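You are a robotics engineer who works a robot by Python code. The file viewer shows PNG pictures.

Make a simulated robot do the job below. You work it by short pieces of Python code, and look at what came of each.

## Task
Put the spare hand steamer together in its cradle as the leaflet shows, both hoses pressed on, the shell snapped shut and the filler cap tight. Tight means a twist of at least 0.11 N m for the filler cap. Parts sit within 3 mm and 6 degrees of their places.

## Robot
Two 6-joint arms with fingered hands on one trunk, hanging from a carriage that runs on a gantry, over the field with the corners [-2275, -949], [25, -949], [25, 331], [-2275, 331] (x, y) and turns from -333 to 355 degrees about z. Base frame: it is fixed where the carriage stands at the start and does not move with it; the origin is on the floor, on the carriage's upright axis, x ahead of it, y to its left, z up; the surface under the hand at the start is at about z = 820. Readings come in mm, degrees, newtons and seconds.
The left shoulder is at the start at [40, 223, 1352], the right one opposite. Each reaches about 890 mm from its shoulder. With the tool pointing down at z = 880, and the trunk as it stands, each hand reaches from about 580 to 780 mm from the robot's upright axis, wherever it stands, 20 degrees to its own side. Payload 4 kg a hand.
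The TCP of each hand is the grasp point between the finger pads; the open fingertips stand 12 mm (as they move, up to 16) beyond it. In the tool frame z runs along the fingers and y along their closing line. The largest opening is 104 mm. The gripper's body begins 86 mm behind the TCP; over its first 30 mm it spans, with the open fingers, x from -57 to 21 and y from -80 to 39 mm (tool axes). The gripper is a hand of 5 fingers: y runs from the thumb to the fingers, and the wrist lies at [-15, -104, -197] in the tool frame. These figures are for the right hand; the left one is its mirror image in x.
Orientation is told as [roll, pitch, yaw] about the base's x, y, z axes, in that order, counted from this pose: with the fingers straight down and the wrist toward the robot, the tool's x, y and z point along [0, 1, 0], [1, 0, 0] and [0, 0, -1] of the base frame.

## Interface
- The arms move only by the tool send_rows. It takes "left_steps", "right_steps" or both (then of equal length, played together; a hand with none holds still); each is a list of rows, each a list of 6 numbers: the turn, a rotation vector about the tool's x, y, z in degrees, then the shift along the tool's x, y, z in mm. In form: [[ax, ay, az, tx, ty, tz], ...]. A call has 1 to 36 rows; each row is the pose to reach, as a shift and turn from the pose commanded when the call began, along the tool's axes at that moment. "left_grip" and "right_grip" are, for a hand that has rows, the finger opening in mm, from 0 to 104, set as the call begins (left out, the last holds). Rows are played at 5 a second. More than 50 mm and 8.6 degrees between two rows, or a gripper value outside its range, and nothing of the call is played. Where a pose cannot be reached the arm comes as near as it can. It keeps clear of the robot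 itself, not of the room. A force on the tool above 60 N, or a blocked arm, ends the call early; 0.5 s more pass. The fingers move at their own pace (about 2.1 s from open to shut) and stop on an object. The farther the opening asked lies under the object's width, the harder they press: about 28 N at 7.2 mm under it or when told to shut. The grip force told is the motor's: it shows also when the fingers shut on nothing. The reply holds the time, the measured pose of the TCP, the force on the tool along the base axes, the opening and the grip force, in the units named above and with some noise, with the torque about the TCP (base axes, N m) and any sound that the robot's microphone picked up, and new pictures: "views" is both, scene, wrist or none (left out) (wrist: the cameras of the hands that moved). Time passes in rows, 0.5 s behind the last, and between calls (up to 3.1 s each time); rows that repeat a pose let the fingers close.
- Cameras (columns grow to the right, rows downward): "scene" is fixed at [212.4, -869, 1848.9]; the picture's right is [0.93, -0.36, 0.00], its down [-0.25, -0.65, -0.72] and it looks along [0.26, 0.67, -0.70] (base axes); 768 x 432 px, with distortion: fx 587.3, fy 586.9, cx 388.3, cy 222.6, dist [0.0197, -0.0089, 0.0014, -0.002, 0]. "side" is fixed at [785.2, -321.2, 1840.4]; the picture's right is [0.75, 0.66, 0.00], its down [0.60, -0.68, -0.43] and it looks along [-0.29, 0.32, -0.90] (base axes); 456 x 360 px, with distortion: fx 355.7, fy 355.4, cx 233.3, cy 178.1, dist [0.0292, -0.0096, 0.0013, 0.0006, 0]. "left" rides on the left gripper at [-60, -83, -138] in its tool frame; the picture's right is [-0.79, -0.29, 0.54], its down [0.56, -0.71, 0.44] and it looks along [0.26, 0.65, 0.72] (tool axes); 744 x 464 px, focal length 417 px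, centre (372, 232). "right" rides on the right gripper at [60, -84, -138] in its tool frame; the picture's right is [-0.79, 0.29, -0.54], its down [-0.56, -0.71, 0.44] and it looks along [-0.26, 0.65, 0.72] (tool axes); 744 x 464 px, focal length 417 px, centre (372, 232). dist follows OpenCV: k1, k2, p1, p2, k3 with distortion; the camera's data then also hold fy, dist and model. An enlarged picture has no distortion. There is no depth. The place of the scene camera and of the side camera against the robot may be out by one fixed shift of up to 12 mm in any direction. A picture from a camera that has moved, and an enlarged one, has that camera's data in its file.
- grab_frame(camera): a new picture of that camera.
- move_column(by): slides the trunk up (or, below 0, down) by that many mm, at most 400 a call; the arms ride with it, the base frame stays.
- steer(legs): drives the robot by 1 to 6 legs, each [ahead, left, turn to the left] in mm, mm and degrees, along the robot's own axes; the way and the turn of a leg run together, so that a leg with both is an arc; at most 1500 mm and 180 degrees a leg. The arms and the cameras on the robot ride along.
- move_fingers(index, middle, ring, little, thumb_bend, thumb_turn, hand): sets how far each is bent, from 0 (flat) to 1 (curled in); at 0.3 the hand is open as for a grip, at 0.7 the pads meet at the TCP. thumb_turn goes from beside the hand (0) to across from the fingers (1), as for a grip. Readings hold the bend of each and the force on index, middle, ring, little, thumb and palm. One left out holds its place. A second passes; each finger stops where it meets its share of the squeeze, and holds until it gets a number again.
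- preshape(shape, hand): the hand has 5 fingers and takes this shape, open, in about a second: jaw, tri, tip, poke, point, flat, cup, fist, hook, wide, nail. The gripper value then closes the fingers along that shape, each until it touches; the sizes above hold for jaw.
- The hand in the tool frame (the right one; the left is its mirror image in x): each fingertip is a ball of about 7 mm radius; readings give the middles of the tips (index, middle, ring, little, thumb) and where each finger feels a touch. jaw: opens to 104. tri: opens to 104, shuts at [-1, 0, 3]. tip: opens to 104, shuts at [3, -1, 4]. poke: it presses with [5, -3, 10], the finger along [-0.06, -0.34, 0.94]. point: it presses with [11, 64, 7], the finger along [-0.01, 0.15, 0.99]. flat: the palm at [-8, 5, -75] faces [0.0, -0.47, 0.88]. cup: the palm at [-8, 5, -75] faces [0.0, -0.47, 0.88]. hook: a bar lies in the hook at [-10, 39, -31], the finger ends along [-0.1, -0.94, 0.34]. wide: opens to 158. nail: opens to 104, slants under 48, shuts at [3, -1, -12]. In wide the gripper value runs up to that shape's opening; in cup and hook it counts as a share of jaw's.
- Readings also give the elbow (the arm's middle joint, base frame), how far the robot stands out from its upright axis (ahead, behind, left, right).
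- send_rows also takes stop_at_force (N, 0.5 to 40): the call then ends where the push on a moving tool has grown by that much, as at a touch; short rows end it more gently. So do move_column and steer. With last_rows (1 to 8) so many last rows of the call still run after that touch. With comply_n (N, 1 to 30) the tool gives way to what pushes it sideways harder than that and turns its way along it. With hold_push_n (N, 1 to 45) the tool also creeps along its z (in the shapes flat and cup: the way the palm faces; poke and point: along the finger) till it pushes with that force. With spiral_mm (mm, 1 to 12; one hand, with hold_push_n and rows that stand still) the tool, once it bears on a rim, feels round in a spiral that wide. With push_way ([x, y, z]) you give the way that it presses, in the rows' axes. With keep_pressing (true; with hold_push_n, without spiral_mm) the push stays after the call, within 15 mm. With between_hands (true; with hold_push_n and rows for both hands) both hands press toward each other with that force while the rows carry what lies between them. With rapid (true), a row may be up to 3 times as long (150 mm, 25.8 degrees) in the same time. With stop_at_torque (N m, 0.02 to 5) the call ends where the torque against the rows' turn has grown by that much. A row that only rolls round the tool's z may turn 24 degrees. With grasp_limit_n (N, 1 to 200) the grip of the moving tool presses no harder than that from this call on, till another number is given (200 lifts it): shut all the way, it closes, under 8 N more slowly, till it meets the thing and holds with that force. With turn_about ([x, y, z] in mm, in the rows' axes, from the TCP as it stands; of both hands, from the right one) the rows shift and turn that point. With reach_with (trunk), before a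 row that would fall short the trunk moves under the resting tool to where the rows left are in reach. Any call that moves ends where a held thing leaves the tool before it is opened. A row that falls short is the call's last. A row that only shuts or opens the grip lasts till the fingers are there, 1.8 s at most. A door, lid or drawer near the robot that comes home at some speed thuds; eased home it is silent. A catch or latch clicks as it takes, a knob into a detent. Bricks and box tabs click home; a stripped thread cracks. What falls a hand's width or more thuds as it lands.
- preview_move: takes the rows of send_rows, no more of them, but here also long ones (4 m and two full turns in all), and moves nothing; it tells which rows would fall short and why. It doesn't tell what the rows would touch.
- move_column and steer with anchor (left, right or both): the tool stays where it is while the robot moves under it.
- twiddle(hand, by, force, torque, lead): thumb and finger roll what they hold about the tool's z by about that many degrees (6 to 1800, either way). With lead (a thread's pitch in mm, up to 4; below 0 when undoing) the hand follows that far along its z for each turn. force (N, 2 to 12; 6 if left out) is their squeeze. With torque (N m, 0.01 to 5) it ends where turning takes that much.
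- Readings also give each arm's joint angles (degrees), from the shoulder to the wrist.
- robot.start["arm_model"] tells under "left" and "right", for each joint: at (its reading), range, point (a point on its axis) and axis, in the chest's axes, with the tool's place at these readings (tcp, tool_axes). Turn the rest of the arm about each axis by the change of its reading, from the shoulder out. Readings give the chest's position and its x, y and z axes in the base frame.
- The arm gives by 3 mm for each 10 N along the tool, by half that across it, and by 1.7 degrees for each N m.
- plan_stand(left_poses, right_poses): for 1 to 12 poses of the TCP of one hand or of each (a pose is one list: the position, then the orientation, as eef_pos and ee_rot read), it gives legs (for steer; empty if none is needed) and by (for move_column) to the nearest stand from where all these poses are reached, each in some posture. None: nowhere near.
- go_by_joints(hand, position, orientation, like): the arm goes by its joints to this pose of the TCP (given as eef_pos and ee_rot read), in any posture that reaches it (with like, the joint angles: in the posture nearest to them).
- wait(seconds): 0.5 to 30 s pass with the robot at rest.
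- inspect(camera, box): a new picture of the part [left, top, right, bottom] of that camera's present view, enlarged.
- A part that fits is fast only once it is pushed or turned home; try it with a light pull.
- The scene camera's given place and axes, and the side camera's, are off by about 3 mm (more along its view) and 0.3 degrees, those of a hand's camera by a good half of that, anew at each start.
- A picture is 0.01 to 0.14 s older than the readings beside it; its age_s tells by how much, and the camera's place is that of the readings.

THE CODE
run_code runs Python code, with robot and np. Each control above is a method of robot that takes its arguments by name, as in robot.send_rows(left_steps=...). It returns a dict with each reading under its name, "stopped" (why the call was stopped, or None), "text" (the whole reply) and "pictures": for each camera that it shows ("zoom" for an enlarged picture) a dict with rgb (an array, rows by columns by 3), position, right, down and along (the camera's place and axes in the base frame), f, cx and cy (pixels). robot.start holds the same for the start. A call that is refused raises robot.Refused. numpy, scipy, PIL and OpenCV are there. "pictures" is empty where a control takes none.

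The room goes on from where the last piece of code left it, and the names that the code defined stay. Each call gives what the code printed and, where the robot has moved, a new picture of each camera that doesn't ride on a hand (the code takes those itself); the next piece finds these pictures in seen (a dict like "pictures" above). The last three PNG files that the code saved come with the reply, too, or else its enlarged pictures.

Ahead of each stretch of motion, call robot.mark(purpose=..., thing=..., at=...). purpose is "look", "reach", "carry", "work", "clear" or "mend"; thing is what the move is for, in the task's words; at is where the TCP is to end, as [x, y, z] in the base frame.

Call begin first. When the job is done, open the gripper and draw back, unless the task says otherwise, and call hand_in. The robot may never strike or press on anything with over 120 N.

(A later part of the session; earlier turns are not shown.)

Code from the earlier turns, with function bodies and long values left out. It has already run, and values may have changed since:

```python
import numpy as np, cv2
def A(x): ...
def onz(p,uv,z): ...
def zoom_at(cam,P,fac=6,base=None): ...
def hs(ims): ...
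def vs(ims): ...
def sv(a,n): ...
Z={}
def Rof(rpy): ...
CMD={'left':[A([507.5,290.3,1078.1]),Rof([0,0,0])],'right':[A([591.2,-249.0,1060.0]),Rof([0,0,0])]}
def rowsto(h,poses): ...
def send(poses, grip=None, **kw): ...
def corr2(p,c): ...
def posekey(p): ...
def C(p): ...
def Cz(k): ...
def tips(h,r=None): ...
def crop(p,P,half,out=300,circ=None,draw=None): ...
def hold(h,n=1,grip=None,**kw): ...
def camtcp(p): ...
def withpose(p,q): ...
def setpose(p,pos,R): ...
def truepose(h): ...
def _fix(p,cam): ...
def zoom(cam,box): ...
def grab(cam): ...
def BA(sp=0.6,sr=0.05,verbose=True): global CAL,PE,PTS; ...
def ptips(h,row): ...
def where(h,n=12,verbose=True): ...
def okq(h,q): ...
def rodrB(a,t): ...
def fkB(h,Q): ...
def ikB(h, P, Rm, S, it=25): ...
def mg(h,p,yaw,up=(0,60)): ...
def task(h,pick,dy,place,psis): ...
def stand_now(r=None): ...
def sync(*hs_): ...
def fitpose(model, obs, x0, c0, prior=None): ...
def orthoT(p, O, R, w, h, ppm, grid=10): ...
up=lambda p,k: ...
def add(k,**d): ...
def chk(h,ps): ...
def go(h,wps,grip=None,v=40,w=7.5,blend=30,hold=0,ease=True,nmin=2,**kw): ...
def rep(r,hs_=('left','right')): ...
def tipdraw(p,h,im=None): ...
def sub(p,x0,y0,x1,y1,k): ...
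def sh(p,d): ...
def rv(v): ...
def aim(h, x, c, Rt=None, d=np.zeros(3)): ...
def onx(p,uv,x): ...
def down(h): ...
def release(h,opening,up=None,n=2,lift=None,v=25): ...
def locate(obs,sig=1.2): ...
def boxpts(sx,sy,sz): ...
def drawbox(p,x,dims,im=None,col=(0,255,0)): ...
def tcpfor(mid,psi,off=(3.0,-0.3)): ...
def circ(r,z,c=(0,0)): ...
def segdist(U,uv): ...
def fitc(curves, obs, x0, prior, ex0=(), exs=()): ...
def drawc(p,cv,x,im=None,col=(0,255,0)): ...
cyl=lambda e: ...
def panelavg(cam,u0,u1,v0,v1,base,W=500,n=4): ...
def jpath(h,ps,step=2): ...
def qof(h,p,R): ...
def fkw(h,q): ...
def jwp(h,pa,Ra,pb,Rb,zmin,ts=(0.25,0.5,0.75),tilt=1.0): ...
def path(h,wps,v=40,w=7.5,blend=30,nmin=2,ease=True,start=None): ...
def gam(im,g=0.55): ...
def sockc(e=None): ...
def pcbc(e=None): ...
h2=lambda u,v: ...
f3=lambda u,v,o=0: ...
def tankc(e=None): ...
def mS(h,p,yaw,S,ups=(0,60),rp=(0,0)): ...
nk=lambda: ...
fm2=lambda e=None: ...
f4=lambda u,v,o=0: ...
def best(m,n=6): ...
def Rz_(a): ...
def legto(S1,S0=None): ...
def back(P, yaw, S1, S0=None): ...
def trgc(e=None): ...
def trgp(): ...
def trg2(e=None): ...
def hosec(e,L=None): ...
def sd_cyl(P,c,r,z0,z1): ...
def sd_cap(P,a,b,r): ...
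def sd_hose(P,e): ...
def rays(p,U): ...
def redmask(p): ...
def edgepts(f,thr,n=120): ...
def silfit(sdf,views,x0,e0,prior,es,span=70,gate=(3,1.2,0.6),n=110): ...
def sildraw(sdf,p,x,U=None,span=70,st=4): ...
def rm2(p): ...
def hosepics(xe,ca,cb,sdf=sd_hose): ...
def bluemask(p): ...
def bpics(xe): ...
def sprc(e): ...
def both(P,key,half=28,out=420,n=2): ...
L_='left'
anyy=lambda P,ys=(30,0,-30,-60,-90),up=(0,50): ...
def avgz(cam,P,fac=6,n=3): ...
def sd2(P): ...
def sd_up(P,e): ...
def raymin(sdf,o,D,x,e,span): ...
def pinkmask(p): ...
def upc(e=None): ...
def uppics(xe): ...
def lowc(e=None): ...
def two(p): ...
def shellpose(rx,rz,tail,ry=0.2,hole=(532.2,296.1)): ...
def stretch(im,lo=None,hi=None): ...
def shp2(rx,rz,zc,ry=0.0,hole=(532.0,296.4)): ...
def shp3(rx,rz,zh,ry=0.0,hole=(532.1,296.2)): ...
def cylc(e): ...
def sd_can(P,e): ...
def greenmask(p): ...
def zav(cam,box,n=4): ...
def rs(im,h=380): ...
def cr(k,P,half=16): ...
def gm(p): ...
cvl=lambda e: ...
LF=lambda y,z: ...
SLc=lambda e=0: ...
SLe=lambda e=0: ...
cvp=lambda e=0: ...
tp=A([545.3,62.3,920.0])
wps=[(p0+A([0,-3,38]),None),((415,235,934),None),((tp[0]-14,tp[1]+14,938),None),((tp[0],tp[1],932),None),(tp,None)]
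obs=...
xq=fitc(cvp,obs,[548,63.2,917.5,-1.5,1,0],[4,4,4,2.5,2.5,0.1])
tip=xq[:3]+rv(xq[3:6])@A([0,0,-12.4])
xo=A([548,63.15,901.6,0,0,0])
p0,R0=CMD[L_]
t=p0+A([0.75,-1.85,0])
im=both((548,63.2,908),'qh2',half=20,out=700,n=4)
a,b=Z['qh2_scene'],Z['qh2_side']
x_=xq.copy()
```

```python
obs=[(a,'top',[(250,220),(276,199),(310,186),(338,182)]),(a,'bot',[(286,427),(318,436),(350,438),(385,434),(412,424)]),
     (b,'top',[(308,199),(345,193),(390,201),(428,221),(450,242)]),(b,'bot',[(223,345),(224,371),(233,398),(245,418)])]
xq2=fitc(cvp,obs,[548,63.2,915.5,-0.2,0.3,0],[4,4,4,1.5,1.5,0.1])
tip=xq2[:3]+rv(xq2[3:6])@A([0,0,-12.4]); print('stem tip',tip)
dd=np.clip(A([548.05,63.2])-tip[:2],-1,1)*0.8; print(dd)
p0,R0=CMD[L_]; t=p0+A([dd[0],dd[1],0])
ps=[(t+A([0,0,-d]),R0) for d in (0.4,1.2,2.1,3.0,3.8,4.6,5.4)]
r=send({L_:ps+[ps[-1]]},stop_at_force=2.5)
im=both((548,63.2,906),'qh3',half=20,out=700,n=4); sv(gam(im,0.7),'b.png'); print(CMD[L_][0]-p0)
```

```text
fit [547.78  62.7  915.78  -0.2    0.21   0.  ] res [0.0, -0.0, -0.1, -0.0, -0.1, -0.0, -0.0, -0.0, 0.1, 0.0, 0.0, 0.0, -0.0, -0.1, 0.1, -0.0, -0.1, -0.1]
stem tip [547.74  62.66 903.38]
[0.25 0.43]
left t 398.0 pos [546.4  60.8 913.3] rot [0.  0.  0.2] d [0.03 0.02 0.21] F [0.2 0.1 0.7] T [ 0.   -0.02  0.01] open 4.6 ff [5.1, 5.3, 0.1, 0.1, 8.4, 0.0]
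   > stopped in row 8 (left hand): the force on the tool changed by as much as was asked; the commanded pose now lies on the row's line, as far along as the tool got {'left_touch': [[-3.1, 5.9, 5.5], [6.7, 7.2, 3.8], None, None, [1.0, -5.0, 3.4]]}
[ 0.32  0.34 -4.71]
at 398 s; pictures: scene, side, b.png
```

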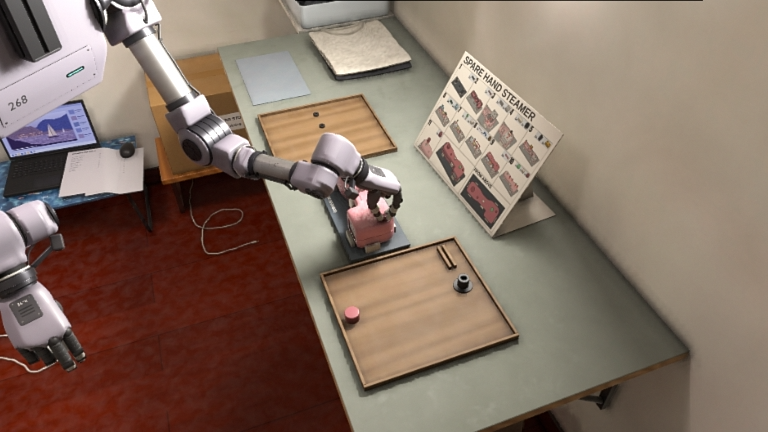

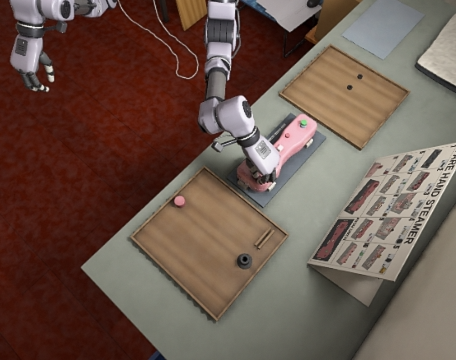

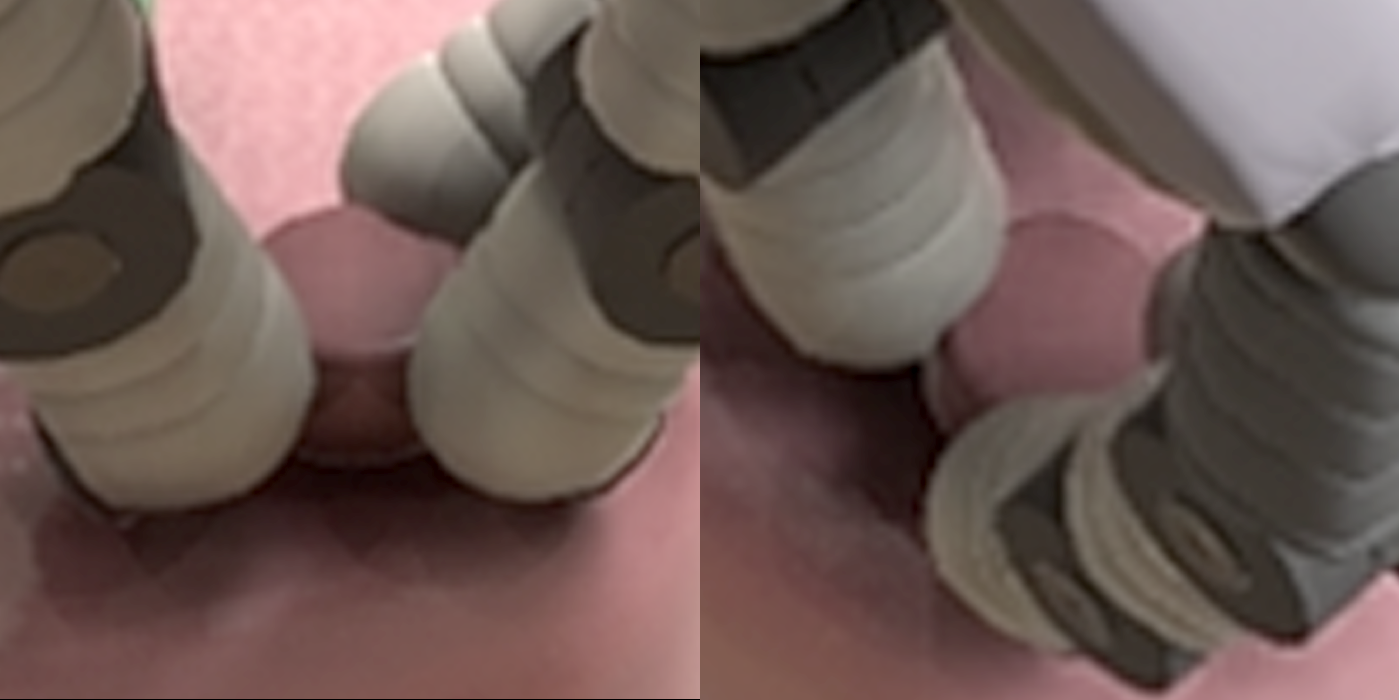

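```python
a,b=Z['qh3_scene'],Z['qh3_side']
obs=[(a,'top',[(260,242),(286,221),(320,208),(346,204)]),(a,'bot',[(296,450),(328,460),(360,462),(395,458),(420,448)]),
     (b,'top',[(312,219),(349,213),(394,221),(432,241),(454,262)]),(b,'bot',[(226,365),(227,391),(236,418),(248,438)])]
xq3=fitc(cvp,obs,[548,63.2,912,-0.2,0.3,0],[4,4,4,1.5,1.5,0.1])
tip=xq3[:3]+rv(xq3[3:6])@A([0,0,-12.4]); print('stem tip',tip)
assert tip[2]<900.5 and np.linalg.norm(tip[:2]-[548.05,63.2])<0.9
sync(L_); p0=CMD[L_][0]; R0=Rof([0,0,0]); e=p0+A([3.8,1.6,12.0])
ps=[(p0+A([0,0,0.2]),R0),(p0+A([0,0,0.8]),R0),(p0+A([0,0,5]),R0),(p0+A([1,0.4,10]),R0),(e,R0)]
r=send({L_:ps},grip=16)
im=both((548,63.2,906),'qh4',half=20,out=600,n=3); sv(gam(im,0.7),'b.png')
```

```text
fit [548.24  62.63 911.86  -0.04   0.27  -0.  ] res [0.0, -0.1, -0.1, -0.1, -0.0, -0.1, -0.1, -0.1, 0.0, 0.0, 0.0, 0.0, -0.1, -0.2, 0.0, -0.0, -0.1, -0.2]
stem tip [548.18  62.62 899.46]
where left [546.45  60.57 914.13] [-0.13 -0.02  0.12] was [546.37  60.78 913.09] read [546.4  60.8 913.3] rms 0.26 tips [[-6.1, 9.0, 3.9], [10.1, 10.9, 4.0], [-0.0, -9.9, 3.0]]
left t 399.4 pos [550.2  61.7 926.5] rot [0.  0.  0.2] d [-0.05 -0.47  0.37] F [ 0.  -0.8 -0.5] T [0.   0.03 0.  ] open 15.2 ff [0.0, 0.1, 0.1, 0.1, 0.0, 0.0]
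at 399 s; pictures: scene, side, b.png
```

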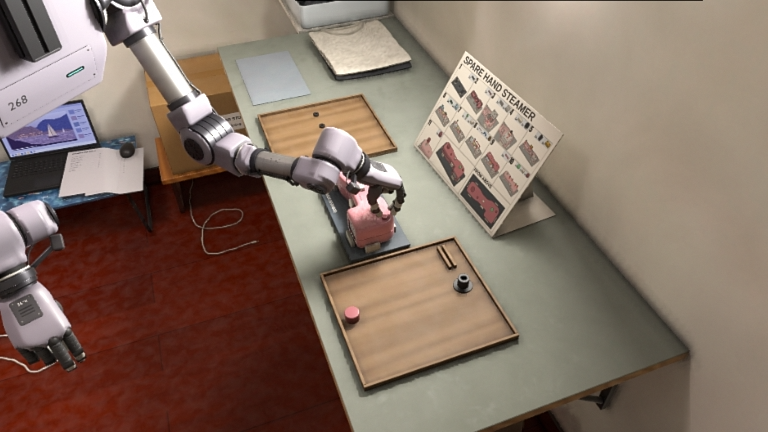

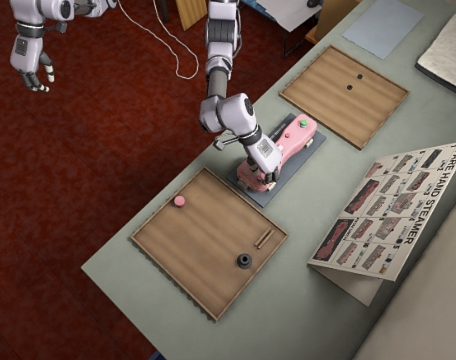

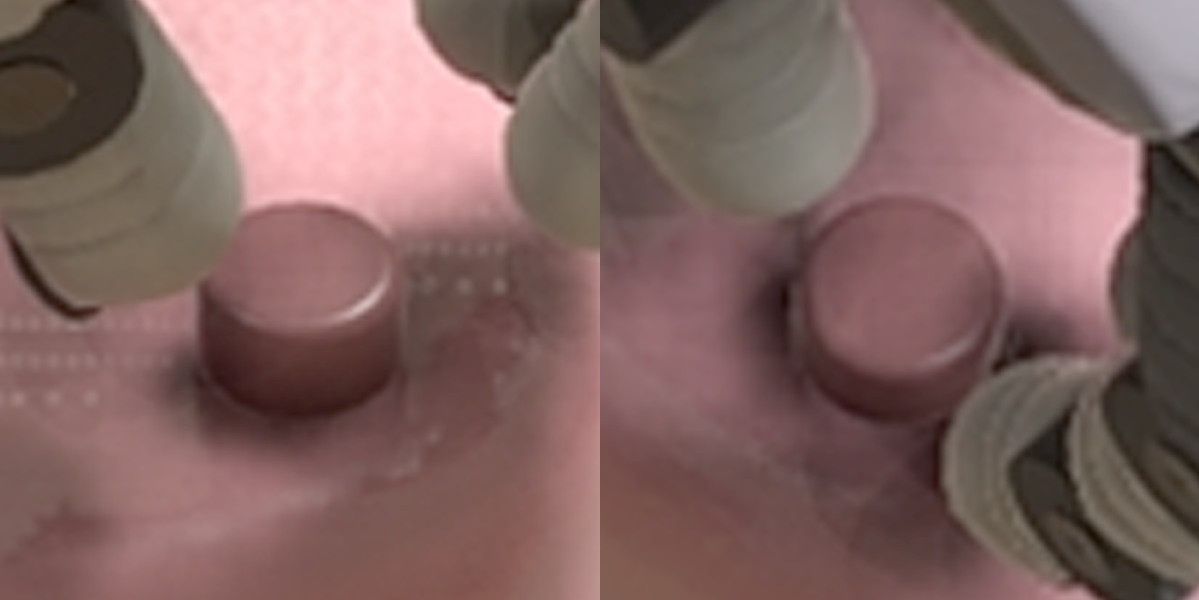

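```python
im=both((402.6,-128.4,835),'cap',half=36,out=700,n=4)
a,b=Z['cap_scene'],Z['cap_side']
sv(im,'a.png')
def capmask(p):
    x=cv2.GaussianBlur(np.asarray(p['rgb']).astype('float32'),(0,0),1.0); return (x[...,2]-x[...,1])/(x.sum(-1)/3+15)
sv(hs([np.clip(128+capmask(p)*500,0,255)[...,None].repeat(3,2) for p in(a,b)]),'b.png')
im=both((531,296,912),'nk2',half=22,out=700,n=4); sv(im,'c.png')
```

```text
at 399 s; pictures: a.png, b.png, c.png
```

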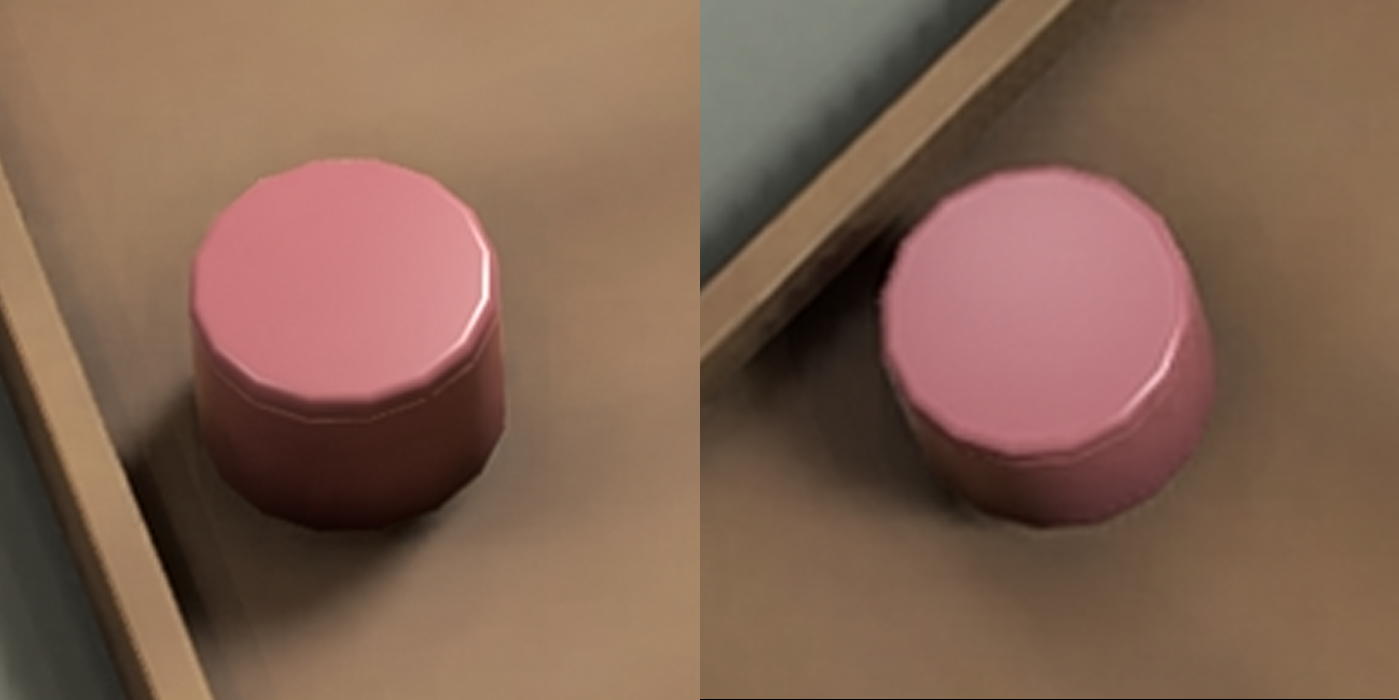

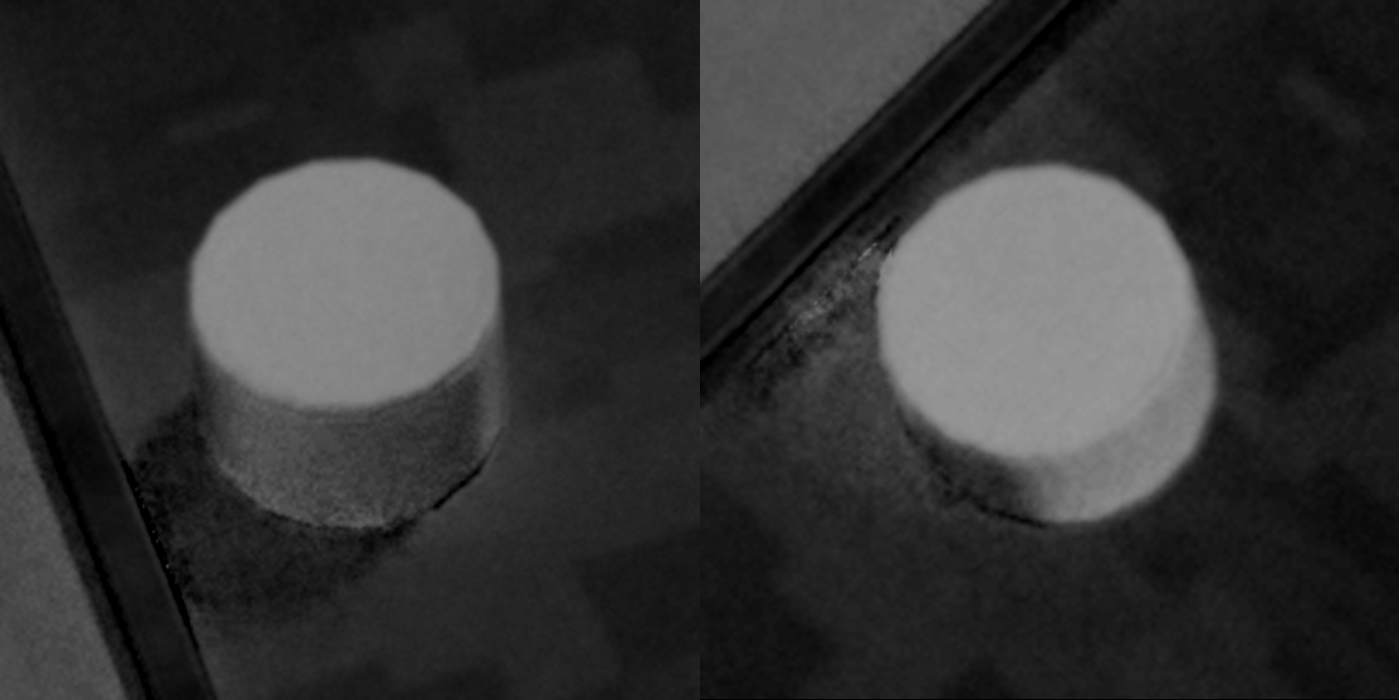

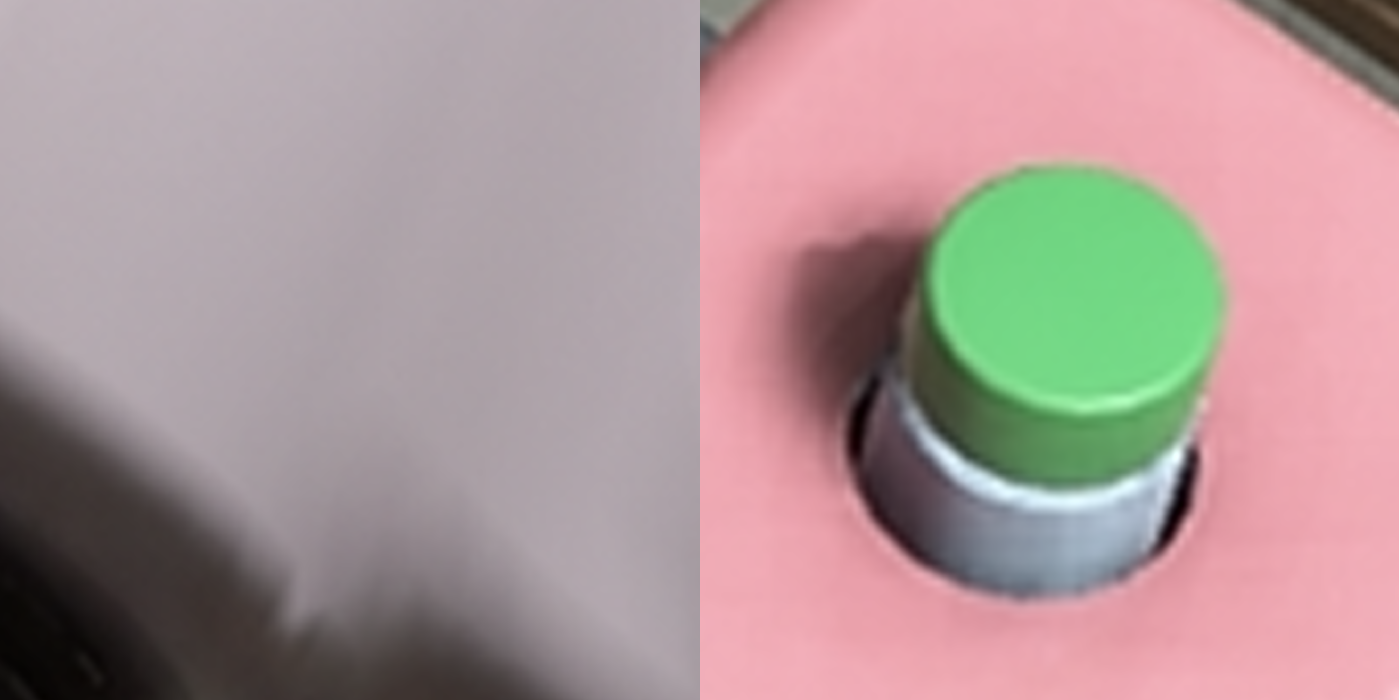

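```python
cvc=lambda e:{'top':circ(e[0]-0.2,-0.3),'bot':circ(e[0],-e[1])}
obs=[(a,'top',[(191,280),(200,245),(235,196),(285,168),(345,158),(410,169),(460,199),(492,245),(498,280)]),(a,'bot',[(204,436),(232,483),(285,516),(345,529),(410,521),(460,494),(497,448)]),
     (b,'top',[(182,300),(195,248),(240,198),(295,171),(345,165),(400,176),(450,207),(482,258)]),(b,'bot',[(516,370),(505,430),(470,481),(415,515),(360,526),(310,519),(265,499)])]
xc=fitc(cvc,obs,[402.6,-128.4,844.4,0,0,0],[4,4,4,.05,.05,.05],ex0=[15.8,19.5],exs=[3,5])
for uv in[(0,160),(212,698)]: print('rim inner top (scene)',onz(a,uv,838))
for uv in[(0,355),(375,0)]: print('rim inner top (side)',onz(b,uv,838))
S=stand_now(); print(np.round(S,1))
yaws=list(range(75,-181,-15)); print('     ',yaws)
for cz in (1368,1400,1434,1470,1500):
    print(cz,[int(mS(L_,(531,296,920),y,[S[0],S[1],S[2],cz],ups=(0,15))[0]) for y in yaws])
for cz in (1368,1345,1320):
    print('cap',cz,[int(mS(L_,(403,-128,843),y,[S[0],S[1],S[2],cz],ups=(0,25))[0]) for y in yaws])
```

```text
fit [ 402.58 -128.38  847.08    0.     -0.01    0.     15.89   21.27] res [0.0, 0.0, -0.2, -0.1, 0.1, 0.2, 0.3, 0.1, -0.0, 0.1, 0.2, 0.3, 0.1, -0.2, -0.2, -0.1, 0.1, -0.3, -0.2, -0.1, 0.0, 0.1, 0.0, 0.0, -0.1, -0.1, -0.2, -0.1, 0.0, 0.2, 0.1]
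rim inner top (scene) [375.7  -94.37 838.  ]
rim inner top (scene) [ 375.7 -166.6  838. ]
rim inner top (side) [ 377.34 -153.16  838.  ]
rim inner top (side) [377.92 -99.64 838.  ]
[ -90.   308.7  -49.9 1368.1]
      [75, 60, 45, 30, 15, 0, -15, -30, -45, -60, -75, -90, -105, -120, -135, -150, -165, -180]
1368 [-20, 1, 8, 16, 23, 30, 28, 28, 28, 23, 19, 20, 24, 30, 20, 7, -20, -20]
1400 [-20, 6, 13, 21, 29, 35, 33, 32, 33, 32, 28, 28, 30, 34, 21, 8, -20, -20]
1434 [4, 11, 18, 26, 35, 41, 39, 38, 37, 34, 35, 34, 36, 34, 21, 10, 1, -20]
1470 [10, 17, 24, 33, 39, 42, 44, 38, 34, 33, 37, 40, 41, 34, 22, 13, 5, 1]
1500 [15, 22, 29, 35, 37, 40, 39, 33, 31, 31, 37, 44, 44, 35, 24, 16, 2, -20]
cap 1368 [-20, -20, -20, -20, -20, -21, -8, -9, -7, -2, 4, 12, 9, -20, -20, -20, -20, -20]
cap 1345 [-20, -20, -20, -20, -20, -7, -11, -11, -9, -4, 2, 11, 14, -8, -20, -20, -20, -20]
cap 1320 [-20, -20, -20, -20, -20, -20, -20, -13, -11, -5, 1, 10, 13, 10, -20, -20, -20, -20]
at 399 s; pictures: none, as the robot has not moved
```

```python
p0,R0=CMD[L_]
capt=tcpfor([402.6,-128.4,844.8],-95,off=(1.4,0.6)); print(capt)
wps=[((p0[0]-3,p0[1]-3,945),[0,0,-5]),((480,0,950),[0,0,-55]),((capt[0]+8,capt[1]+20,900),[0,0,-92]),((capt[0],capt[1],866),[0,0,-95]),(capt,[0,0,-95])]
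ps=path(L_,wps,v=38,w=8,blend=[8,30,15,5]); jpath(L_,ps,1); print(robot.preview_move(left_steps=rowsto(L_,ps))['text'])
robot.mark(purpose='work',thing='pink plug',at=[float(p0[0]),float(p0[1]),921.0])
r=send({L_:[(p0+A([0,0,-0.7]),R0),(p0+A([0,0,-1.4]),R0),(p0+A([0,0,-2.2]),R0)]},grip=0,grasp_limit_n=16)
r=hold(L_,7,hold_push_n=12)
```

```text
[ 401.26 -127.68  844.8 ]
1 [548.  60. 937.] -3 [ 26.  -2.  77. -29. -77.  48.] 0.0 21
2 [542.  55. 945.] -9 [ 25.  -2.  80. -26. -76.  41.] 0.0 21
3 [532.  46. 946.] -16 [ 24.  -3.  82. -23. -75.  34.] 0.0 20
4 [522.  37. 947.] -23 [ 23.  -3.  84. -19. -74.  27.] 0.0 20
5 [513.  29. 948.] -31 [ 23.  -3.  86. -15. -74.  19.] 0.0 20
6 [503.  20. 948.] -38 [ 22.  -4.  87. -11. -73.  12.] 0.0 19
7 [493.  11. 948.] -45 [ 22.  -4.  88.  -7. -74.   4.] 0.0 19
8 [482.  -1. 947.] -53 [ 23.  -4.  88.  -2. -74.  -3.] 0.0 19
9 [470. -16. 942.] -60 [ 24.  -5.  87.   2. -74. -10.] 0.0 18
10 [456. -36. 933.] -67 [ 25.  -6.  83.   5. -73. -17.] 0.0 17
11 [442. -58. 923.] -75 [ 27.  -7.  79.   8. -72. -24.] 0.0 16
12 [428. -79. 913.] -82 [ 30.  -8.  73.  11. -71. -31.] 0.0 15
13 [ 414. -100.  903.] -89 [ 33.  -9.  67.  14. -70. -38.] 0.0 14
14 [ 404. -121.  878.] -94 [ 37. -10.  56.  16. -65. -43.] 0.1 13
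15 [ 401. -128.  856.] -95 [ 39. -10.  48.  18. -60. -46.] 0.0 13
16 [ 401. -128.  845.] -95 [ 40. -10.  45.  19. -57. -47.] 0.0 13
every row is in reach
left fingertips at the last pose, as now bent (base frame): [[393.0, -143.0, 841.0], [410.0, -143.0, 841.0], [429.0, -124.0, 905.0], [444.0, -123.0, 911.0], [403.0, -112.0, 842.0]]
left t 400.9 pos [551.5  61.  923.3] rot [0.  0.  0.2] d [ 1.25 -1.17 -0.63] F [0.1 1.2 0.3] T [-0.02 -0.02  0.03] open 0.1 ff [0.1, 0.0, 0.0, 0.1, 0.1, 0.1]
left t 402.8 pos [551.5  61.  921.4] rot [-0.3  0.   0.1] d [-0.77  0.12  3.93] F [-5.1  0.7 13.1] T [0.   0.15 0.02] open 0.1 ff [0.1, 0.0, 0.1, 0.0, 26.8, 0.0]
   >  {'left_mean force': [-3.72, 0.92, 10.58], 'left_touch': [None, None, None, None, [0.8, -4.0, 7.2]], 'heard': 'snap'}
at 403 s; pictures: scene, side
```

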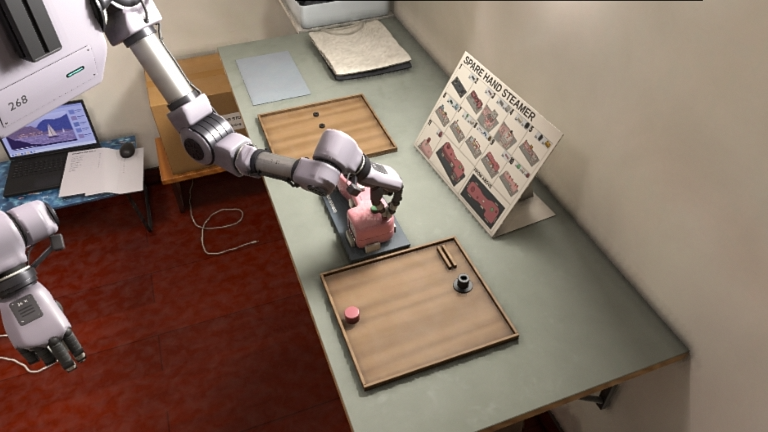

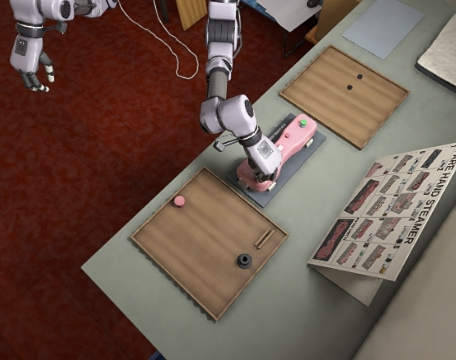

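```python
sync(L_); p0,R0=CMD[L_]
wps=[((p0[0]-2,p0[1]-2,945),[0,0,-4]),((480,0,950),[0,0,-55]),((capt[0]+8,capt[1]+20,900),[0,0,-92]),((capt[0],capt[1],864),[0,0,-95])]
robot.mark(purpose='reach',thing='filler cap',at=[float(v) for v in capt])
r=go(L_,wps,grip=43,v=38,w=8,blend=[8,30,15],hold=1)
im=both((402.6,-128.4,850),'caph',half=45,out=700,n=2); sv(gam(im,0.75),'b.png')
im=both((548,63.2,906),'p2d',half=14,out=400,n=2); im2=both((531,296,912),'nk3',half=22,out=500,n=4); sv(im,'a.png'); sv(im2,'c.png')
```

```text
where left [550.98  61.66 915.23] [ 0.05 -0.01  0.06] was [552.27  60.88 917.47] read [551.5  61.  921.4] rms 0.28 tips [[-5.8, 4.1, 4.0], [10.1, 1.1, 1.8], [1.1, -4.0, 2.0]]
left t 406.2 pos [ 400.2 -126.8  863.3] rot [  0.2   0.2 -94.9] d [-1.06  0.88 -0.7 ] F [0.6 0.2 1.1] T [ 0.01  0.01 -0.04] open 41.4 ff [0.0, 0.1, 0.1, 0.0, 0.0, 0.0]
at 406 s; pictures: scene, side, b.png, a.png, c.png
```

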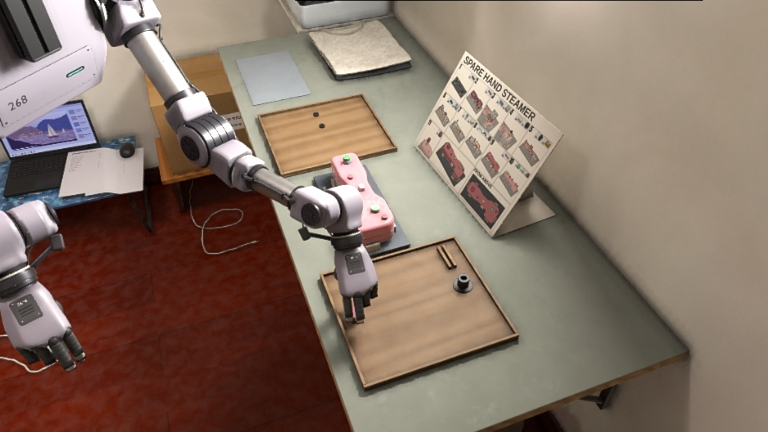

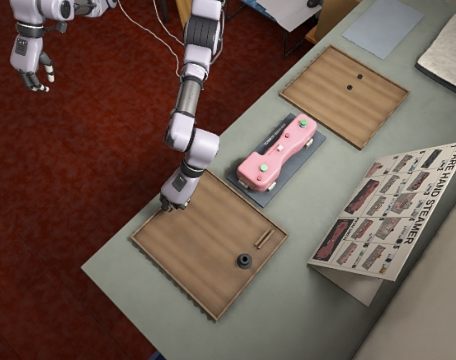

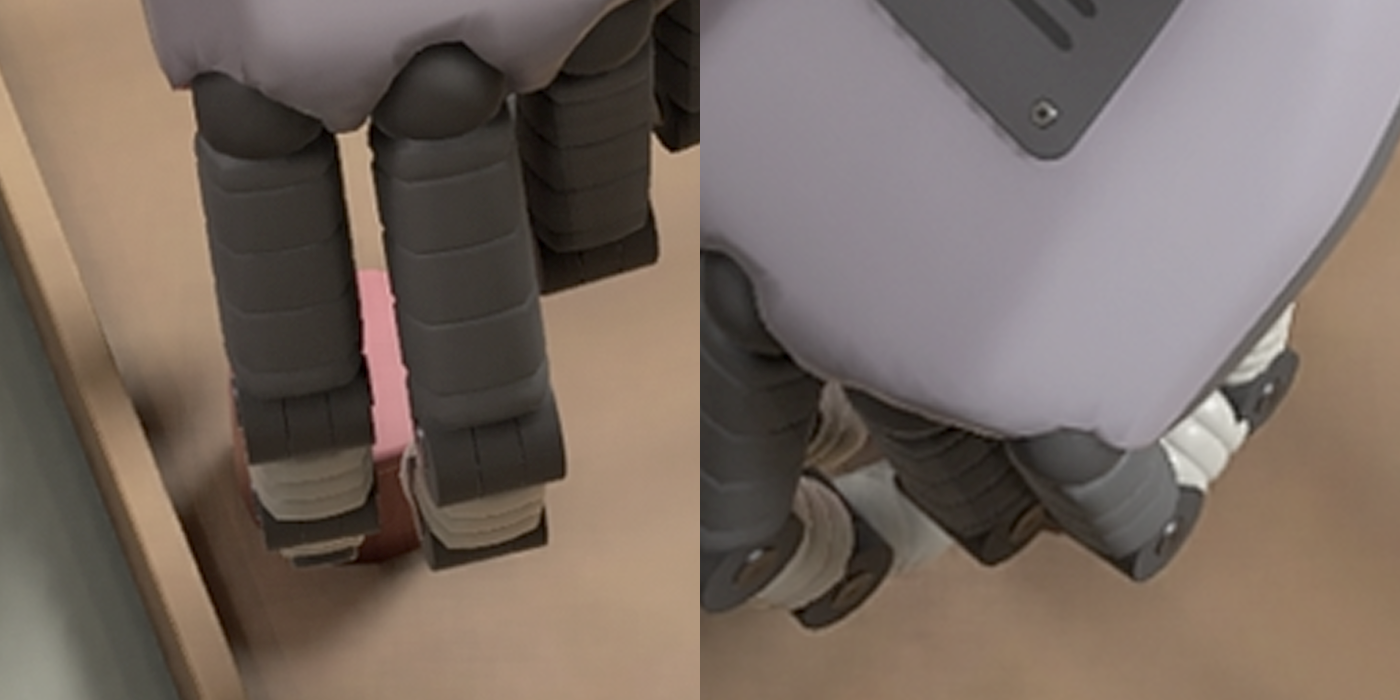

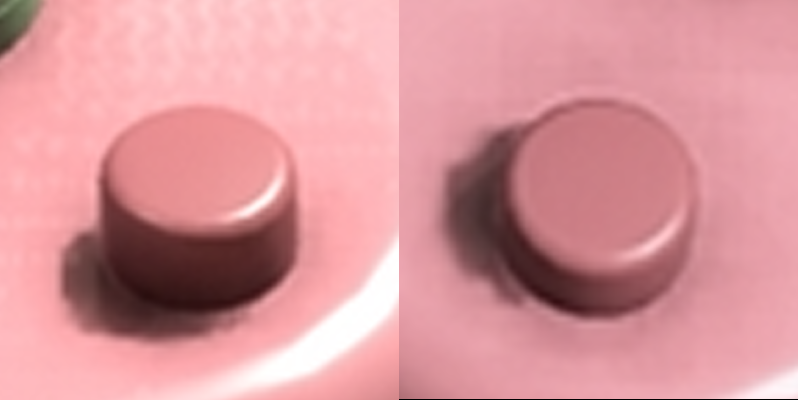

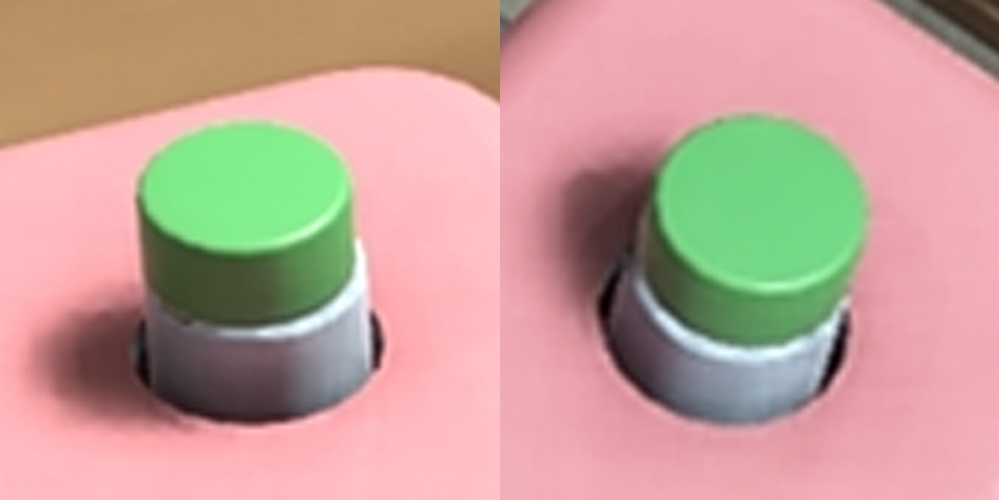

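```python
a,b=Z['nk3_scene'],Z['nk3_side']
xn=fitc(lambda e:{'n':circ(e[0],0),'base':circ(e[0],901.5-911)},[(a,'n',[(150,297),(185,326),(250,337),(320,325),(360,293),(368,265)]),(b,'n',[(133,280),(160,325),(210,354),(260,360),(310,347),(348,310)])],[531.4,295.8,911,0,0,0],[2,2,2,.01,.01,.01],ex0=[10],exs=[0.5])
xf=fitc(lambda e:{'n':circ(e[0],0)},[(a,'n',[(138,195),(165,146),(245,122),(320,141),(352,185)]),(b,'n',[(155,180),(190,132),(255,113),(330,142),(368,210)])],[530.9,295.9,919.3,0,0,0],[2,2,2,.01,.01,.01],ex0=[9.4],exs=[0.5])
xsh=fitc(lambda e:{'n':circ(e[0],0)},[(a,'n',[(133,362),(165,402),(250,423),(335,407),(384,352)]),(b,'n',[(100,310),(125,378),(180,415),(240,425),(310,401),(350,330)])],[531.4,295.8,901.5,0,0,0],[2,2,.3,.01,.01,.01],ex0=[11],exs=[0.5])
p=C(zoom_at('left',(402.6,-128.4,842),2.5)); Z['cap_l']=p
sv(drawc(p,cvc(xc[6:]),xc),'a.png'); print(r['left_fingertips'])
```

```text
fit [531.17 295.22 910.51   0.     0.     0.     9.94] res [0.0, -0.0, 0.1, -0.1, -0.1, 0.0, 0.0, -0.0, 0.0, 0.1, 0.0, -0.0]
fit [530.76 295.7  919.17   0.     0.    -0.     9.38] res [0.1, -0.0, -0.0, 0.1, -0.1, 0.0, 0.0, -0.2, 0.1, -0.0]
fit [530.97 295.41 901.65  -0.     0.    -0.    11.07] res [-0.1, 0.0, 0.2, -0.1, -0.1, 0.0, -0.1, -0.0, 0.0, 0.2, -0.0]
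[[-7.9, 29.0, 3.9], [10.0, 28.8, 4.5], [25.6, -6.7, -54.7], [42.4, -9.9, -61.8], [0.2, -29.2, 3.6]]
at 406 s; pictures: a.png
```

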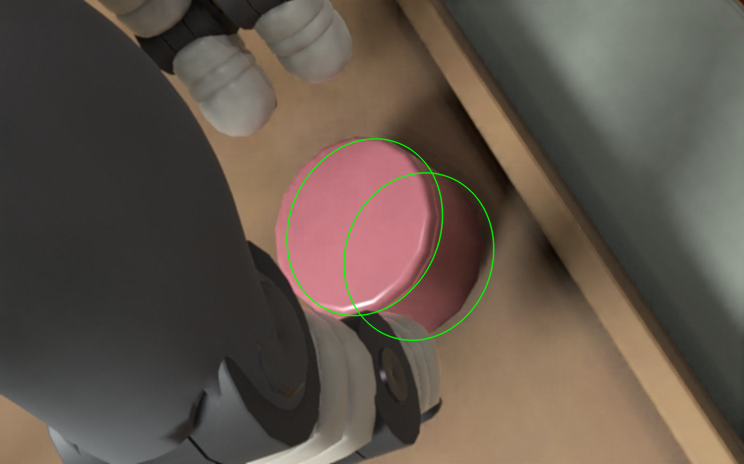

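```python
obs=[(p,'top',[(276,235),(290,183),(325,147),(365,136),(400,143),(283,275)]),(p,'bot',[(488,240),(482,275),(460,312),(435,333)])]
xcl=fitc(lambda e:cvc(xc[6:]),obs,list(xc[:3])+[0,0,0],[3,3,0.3,.01,.01,.01])
print('camera pos',p['position'],'expected',CMD[L_][0]+CMD[L_][1]@A([-60,-83,-138]), 'cap shift',xcl[:3]-xc[:3])
```

```text
fit [ 403.55 -129.27  847.8     0.     -0.     -0.  ] res [-0.5, -0.6, -0.4, -0.1, -0.4, -0.6, -0.6, -0.3, -0.1, -0.5]
camera pos [ 348.97  -38.09 1003.66] expected [ 348.72  -39.77 1002.  ] cap shift [ 0.97 -0.89  0.72]
at 406 s; pictures: none, as the robot has not moved
```

```python
t=capt+A([1.0,-1.0,0.3])
r=go(L_,[((t[0],t[1],857),None),(t,None)],v=8,blend=3,stop_at_force=4)
assert not r.get('stopped')
r=hold(L_,4,grip=18,grasp_limit_n=13)
print(r['left_fingertips'])
p=C(zoom_at('left',(402.6,-128.4,842),2.5)); Z['cap_l2']=p
sv(p['rgb'],'a.png')
im=both((402.6,-128.4,838),'capg',half=36,out=600,n=2); sv(gam(im,0.75),'b.png')
```

```text
left t 407.6 pos [ 402.6 -128.2  844.6] rot [  0.3   0.1 -94.8] d [ 0.34  0.48 -0.5 ] F [0.1 0.4 0.2] T [ 0.01 -0.01 -0.03] open 41.4 ff [0.0, 0.0, 0.1, 0.0, 0.1, 0.0]
left t 409.2 pos [ 402.2 -128.   844.3] rot [  0.3   0.1 -94.8] d [-0.06  0.68 -0.8 ] F [ 0.4 -0.8  0.9] T [ 0.01 -0.02  0.02] open 24.5 ff [5.8, 6.9, 0.1, 0.1, 12.0, 0.1]
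   >  {'left_mean force': [0.01, -0.18, -0.01], 'left_touch': [[-4.5, 15.0, 4.1], [9.0, 13.9, 4.6], None, None, [0.7, -14.8, 2.1]]}
[[-6.9, 18.9, 4.1], [10.4, 17.7, 3.9], [27.2, -5.4, -62.3], [42.2, -8.7, -67.8], [-0.3, -20.1, 2.4]]
at 409 s; pictures: scene, side, a.png, b.png
```

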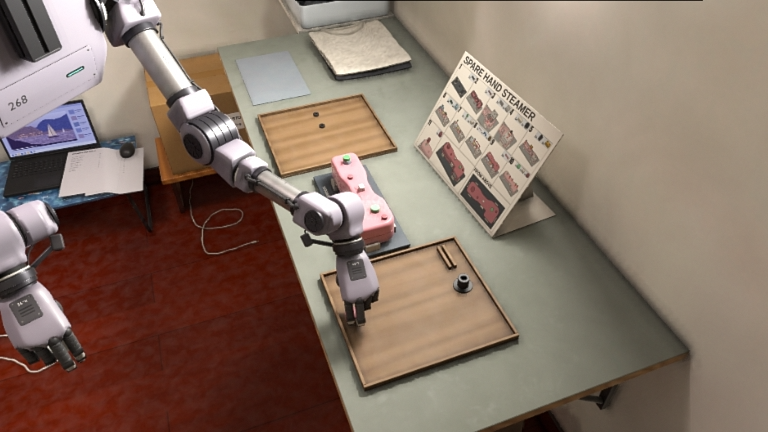

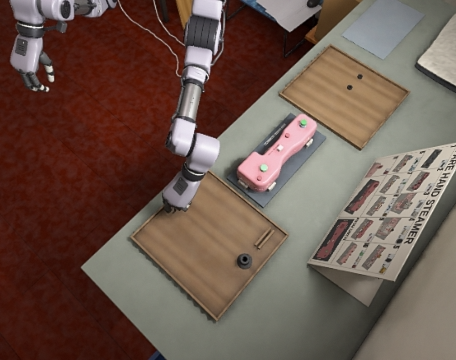

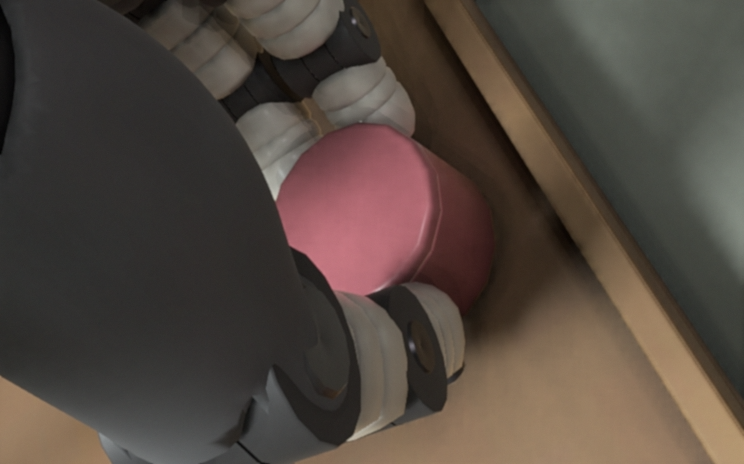

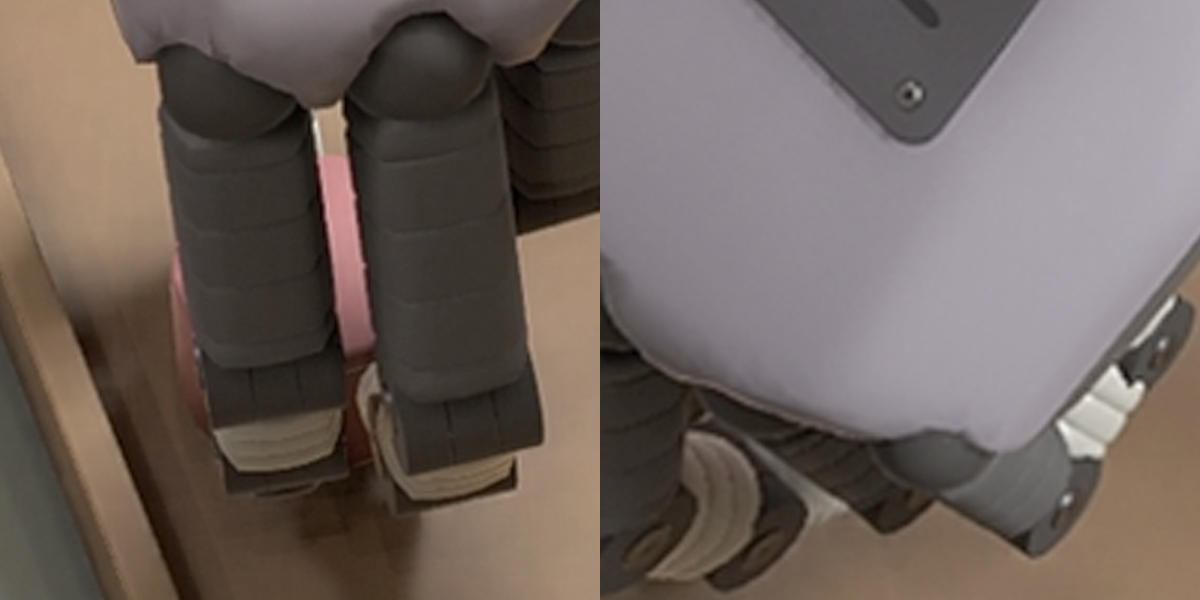

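```python
p0,R0=CMD[L_]; OFFC=(1.3,0.2); Y0=22
NK=A([531.1,295.35])
tp=tcpfor([NK[0],NK[1],943.0],Y0,off=OFFC); print(tp)
wps=[(p0+A([0,4,32]),[0,0,-93]),((440,-10,935),[0,0,-62]),((478,140,958),[0,0,-22]),((tp[0]-5,tp[1]-14,956),[0,0,Y0-2]),(tp,[0,0,Y0])]
ps=path(L_,wps,v=40,w=8,blend=[18,40,40,8]); jpath(L_,ps,2)
print(robot.preview_move(left_steps=rowsto(L_,ps))['text'].split('\n')[0])
ps2=ps[2::3]+[ps[-1]]+[(tcpfor([NK[0],NK[1],923],y,off=OFFC),Rof([0,0,y])) for y in range(Y0,-140,-12)]
print(len(ps2)); jpath(L_,ps2,1); print(robot.preview_move(left_steps=rowsto(L_,ps2))['text'])
```

```text
[531.4  294.07 943.  ]
1 [ 402. -127.  860.] -94 [ 38. -10.  50.  17. -60. -45.] 0.0 13
3 [416. -84. 898.] -82 [ 29. -10.  72.  10. -68. -31.] 0.1 13
5 [434. -28. 925.] -67 [ 22.  -8.  87.   2. -73. -16.] 0.0 15
7 [450.  28. 941.] -52 [ 16.  -6.  97.  -5. -76.  -3.] 0.0 17
9 [464.  85. 950.] -37 [ 11.  -3. 104. -11. -79.  11.] 0.0 20
11 [479. 140. 956.] -22 [  7.   2. 109. -15. -83.  26.] 0.0 25
13 [496. 191. 957.] -7 [  4.   7. 110. -18. -87.  41.] 0.0 28
15 [513. 242. 957.] 8 [  2.  13. 110. -18. -93.  56.] 0.0 22
17 [528. 285. 951.] 21 [  0.  19. 109. -16. -97.  69.] 0.0 18
18 [531. 294. 943.] 22 [ -1.  21. 108. -15. -96.  71.] 0.2 19
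every row is in reach
21
1 [416. -84. 898.] -82 [ 29. -10.  72.  10. -68. -31.] 0.0 13
2 [442.  -0. 935.] -59 [ 19.  -7.  93.  -1. -75.  -9.] 0.0 16
3 [464.  85. 950.] -37 [ 11.  -3. 104. -11. -79.  11.] 0.0 20
4 [487. 166. 957.] -14 [  6.   4. 110. -17. -85.  33.] 0.0 27
5 [513. 242. 957.] 8 [  2.  13. 110. -18. -93.  56.] 0.0 22
6 [531. 294. 943.] 22 [ -1.  21. 108. -15. -96.  71.] 0.1 19
7 [531. 294. 943.] 22 [ -1.  21. 108. -15. -96.  71.] 0.1 19
8 [531. 294. 923.] 22 [ -2.  20. 105. -16. -93.  72.] 0.0 22
9 [531. 294. 923.] 10 [ -6.  23. 109. -10. -86.  65.] 0.0 29
10 [531. 294. 923.] -2 [-10.  28. 112.  -3. -79.  58.] 0.0 32
11 [531. 294. 923.] -14 [-14.  34. 113.   5. -72.  52.] 0.0 31
12 [530. 294. 923.] -26 [-17.  40. 114.  13. -64.  45.] 0.0 30
13 [530. 294. 923.] -38 [-20.  47. 114.  22. -55.  37.] 0.0 30
14 [530. 295. 923.] -50 [-22.  53. 113.  33. -48.  25.] 0.1 31
15 [530. 295. 923.] -62 [-23.  58. 111.  47. -43.   9.] 0.0 33
16 [530. 295. 923.] -74 [-21.  61. 109.  63. -42. -10.] 0.0 35
17 [530. 295. 923.] -86 [-17.  62. 105.  77. -47. -31.] 0.0 39
18 [530. 296. 923.] -98 [-11.  60. 100.  85. -57. -48.] 0.0 44
19 [530. 296. 923.] -110 [ -4.  57.  95.  88. -69. -62.] 0.1 46
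20 [530. 296. 923.] -122 [  3.  53.  90.  88. -81. -74.] 0.1 34
21 [530. 296. 923.] -134 [  9.  49.  85.  85. -93. -85.] 0.0 22
every row is in reach
left fingertips at the last pose, as now bent (base frame): [[512.0, 288.0, 919.0], [525.0, 277.0, 919.0], [555.0, 283.0, 986.0], [567.0, 274.0, 991.0], [544.0, 311.0, 921.0]]
at 409 s; pictures: scene, side
```

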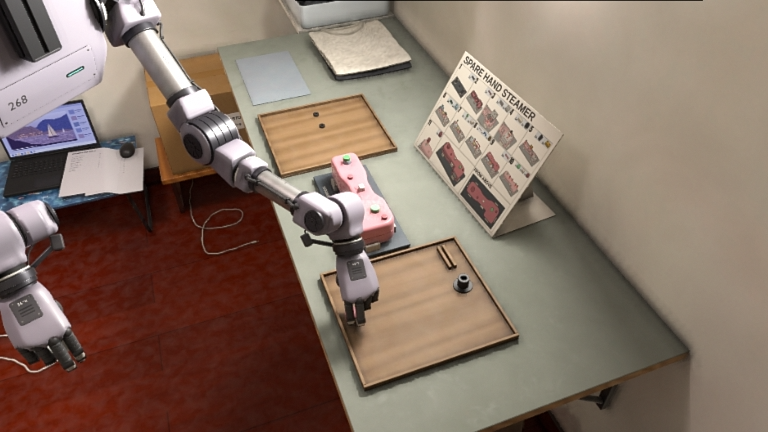

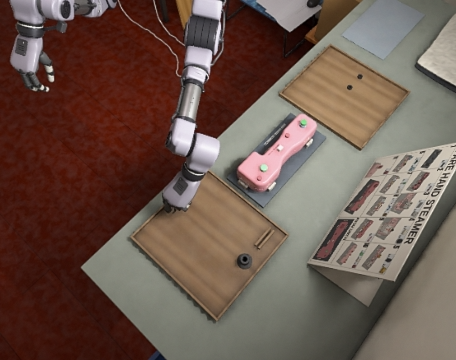

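```python
robot.mark(purpose='carry',thing='filler cap',at=[float(tp[0]),float(tp[1]),924.0])
r=go(L_,wps,v=40,w=8,blend=[18,40,40,8],hold=1)
im=both((531.1,295.4,927),'ch1',half=32,out=760,n=4); sv(gam(im,0.75),'b.png')
p=C(zoom_at('left',(531.1,295.4,927),2.5)); Z['ch1_l']=p; sv(gam(p['rgb'],0.75),'a.png')
```

```text
left t 413.4 pos [531.1 294.8 943.9] rot [ 0.  -0.1 21.9] d [-0.3   0.73  0.9 ] F [-0.7  0.1 -1. ] T [ 0.02  0.03 -0.01] open 24.1 ff [5.7, 6.8, 0.0, 0.1, 12.1, 0.0]
   >  {'left_touch': [[-4.6, 15.0, 3.8], [8.3, 14.7, 3.2], None, None, [1.1, -15.2, 2.1]]}
at 413 s; pictures: scene, side, b.png, a.png
```

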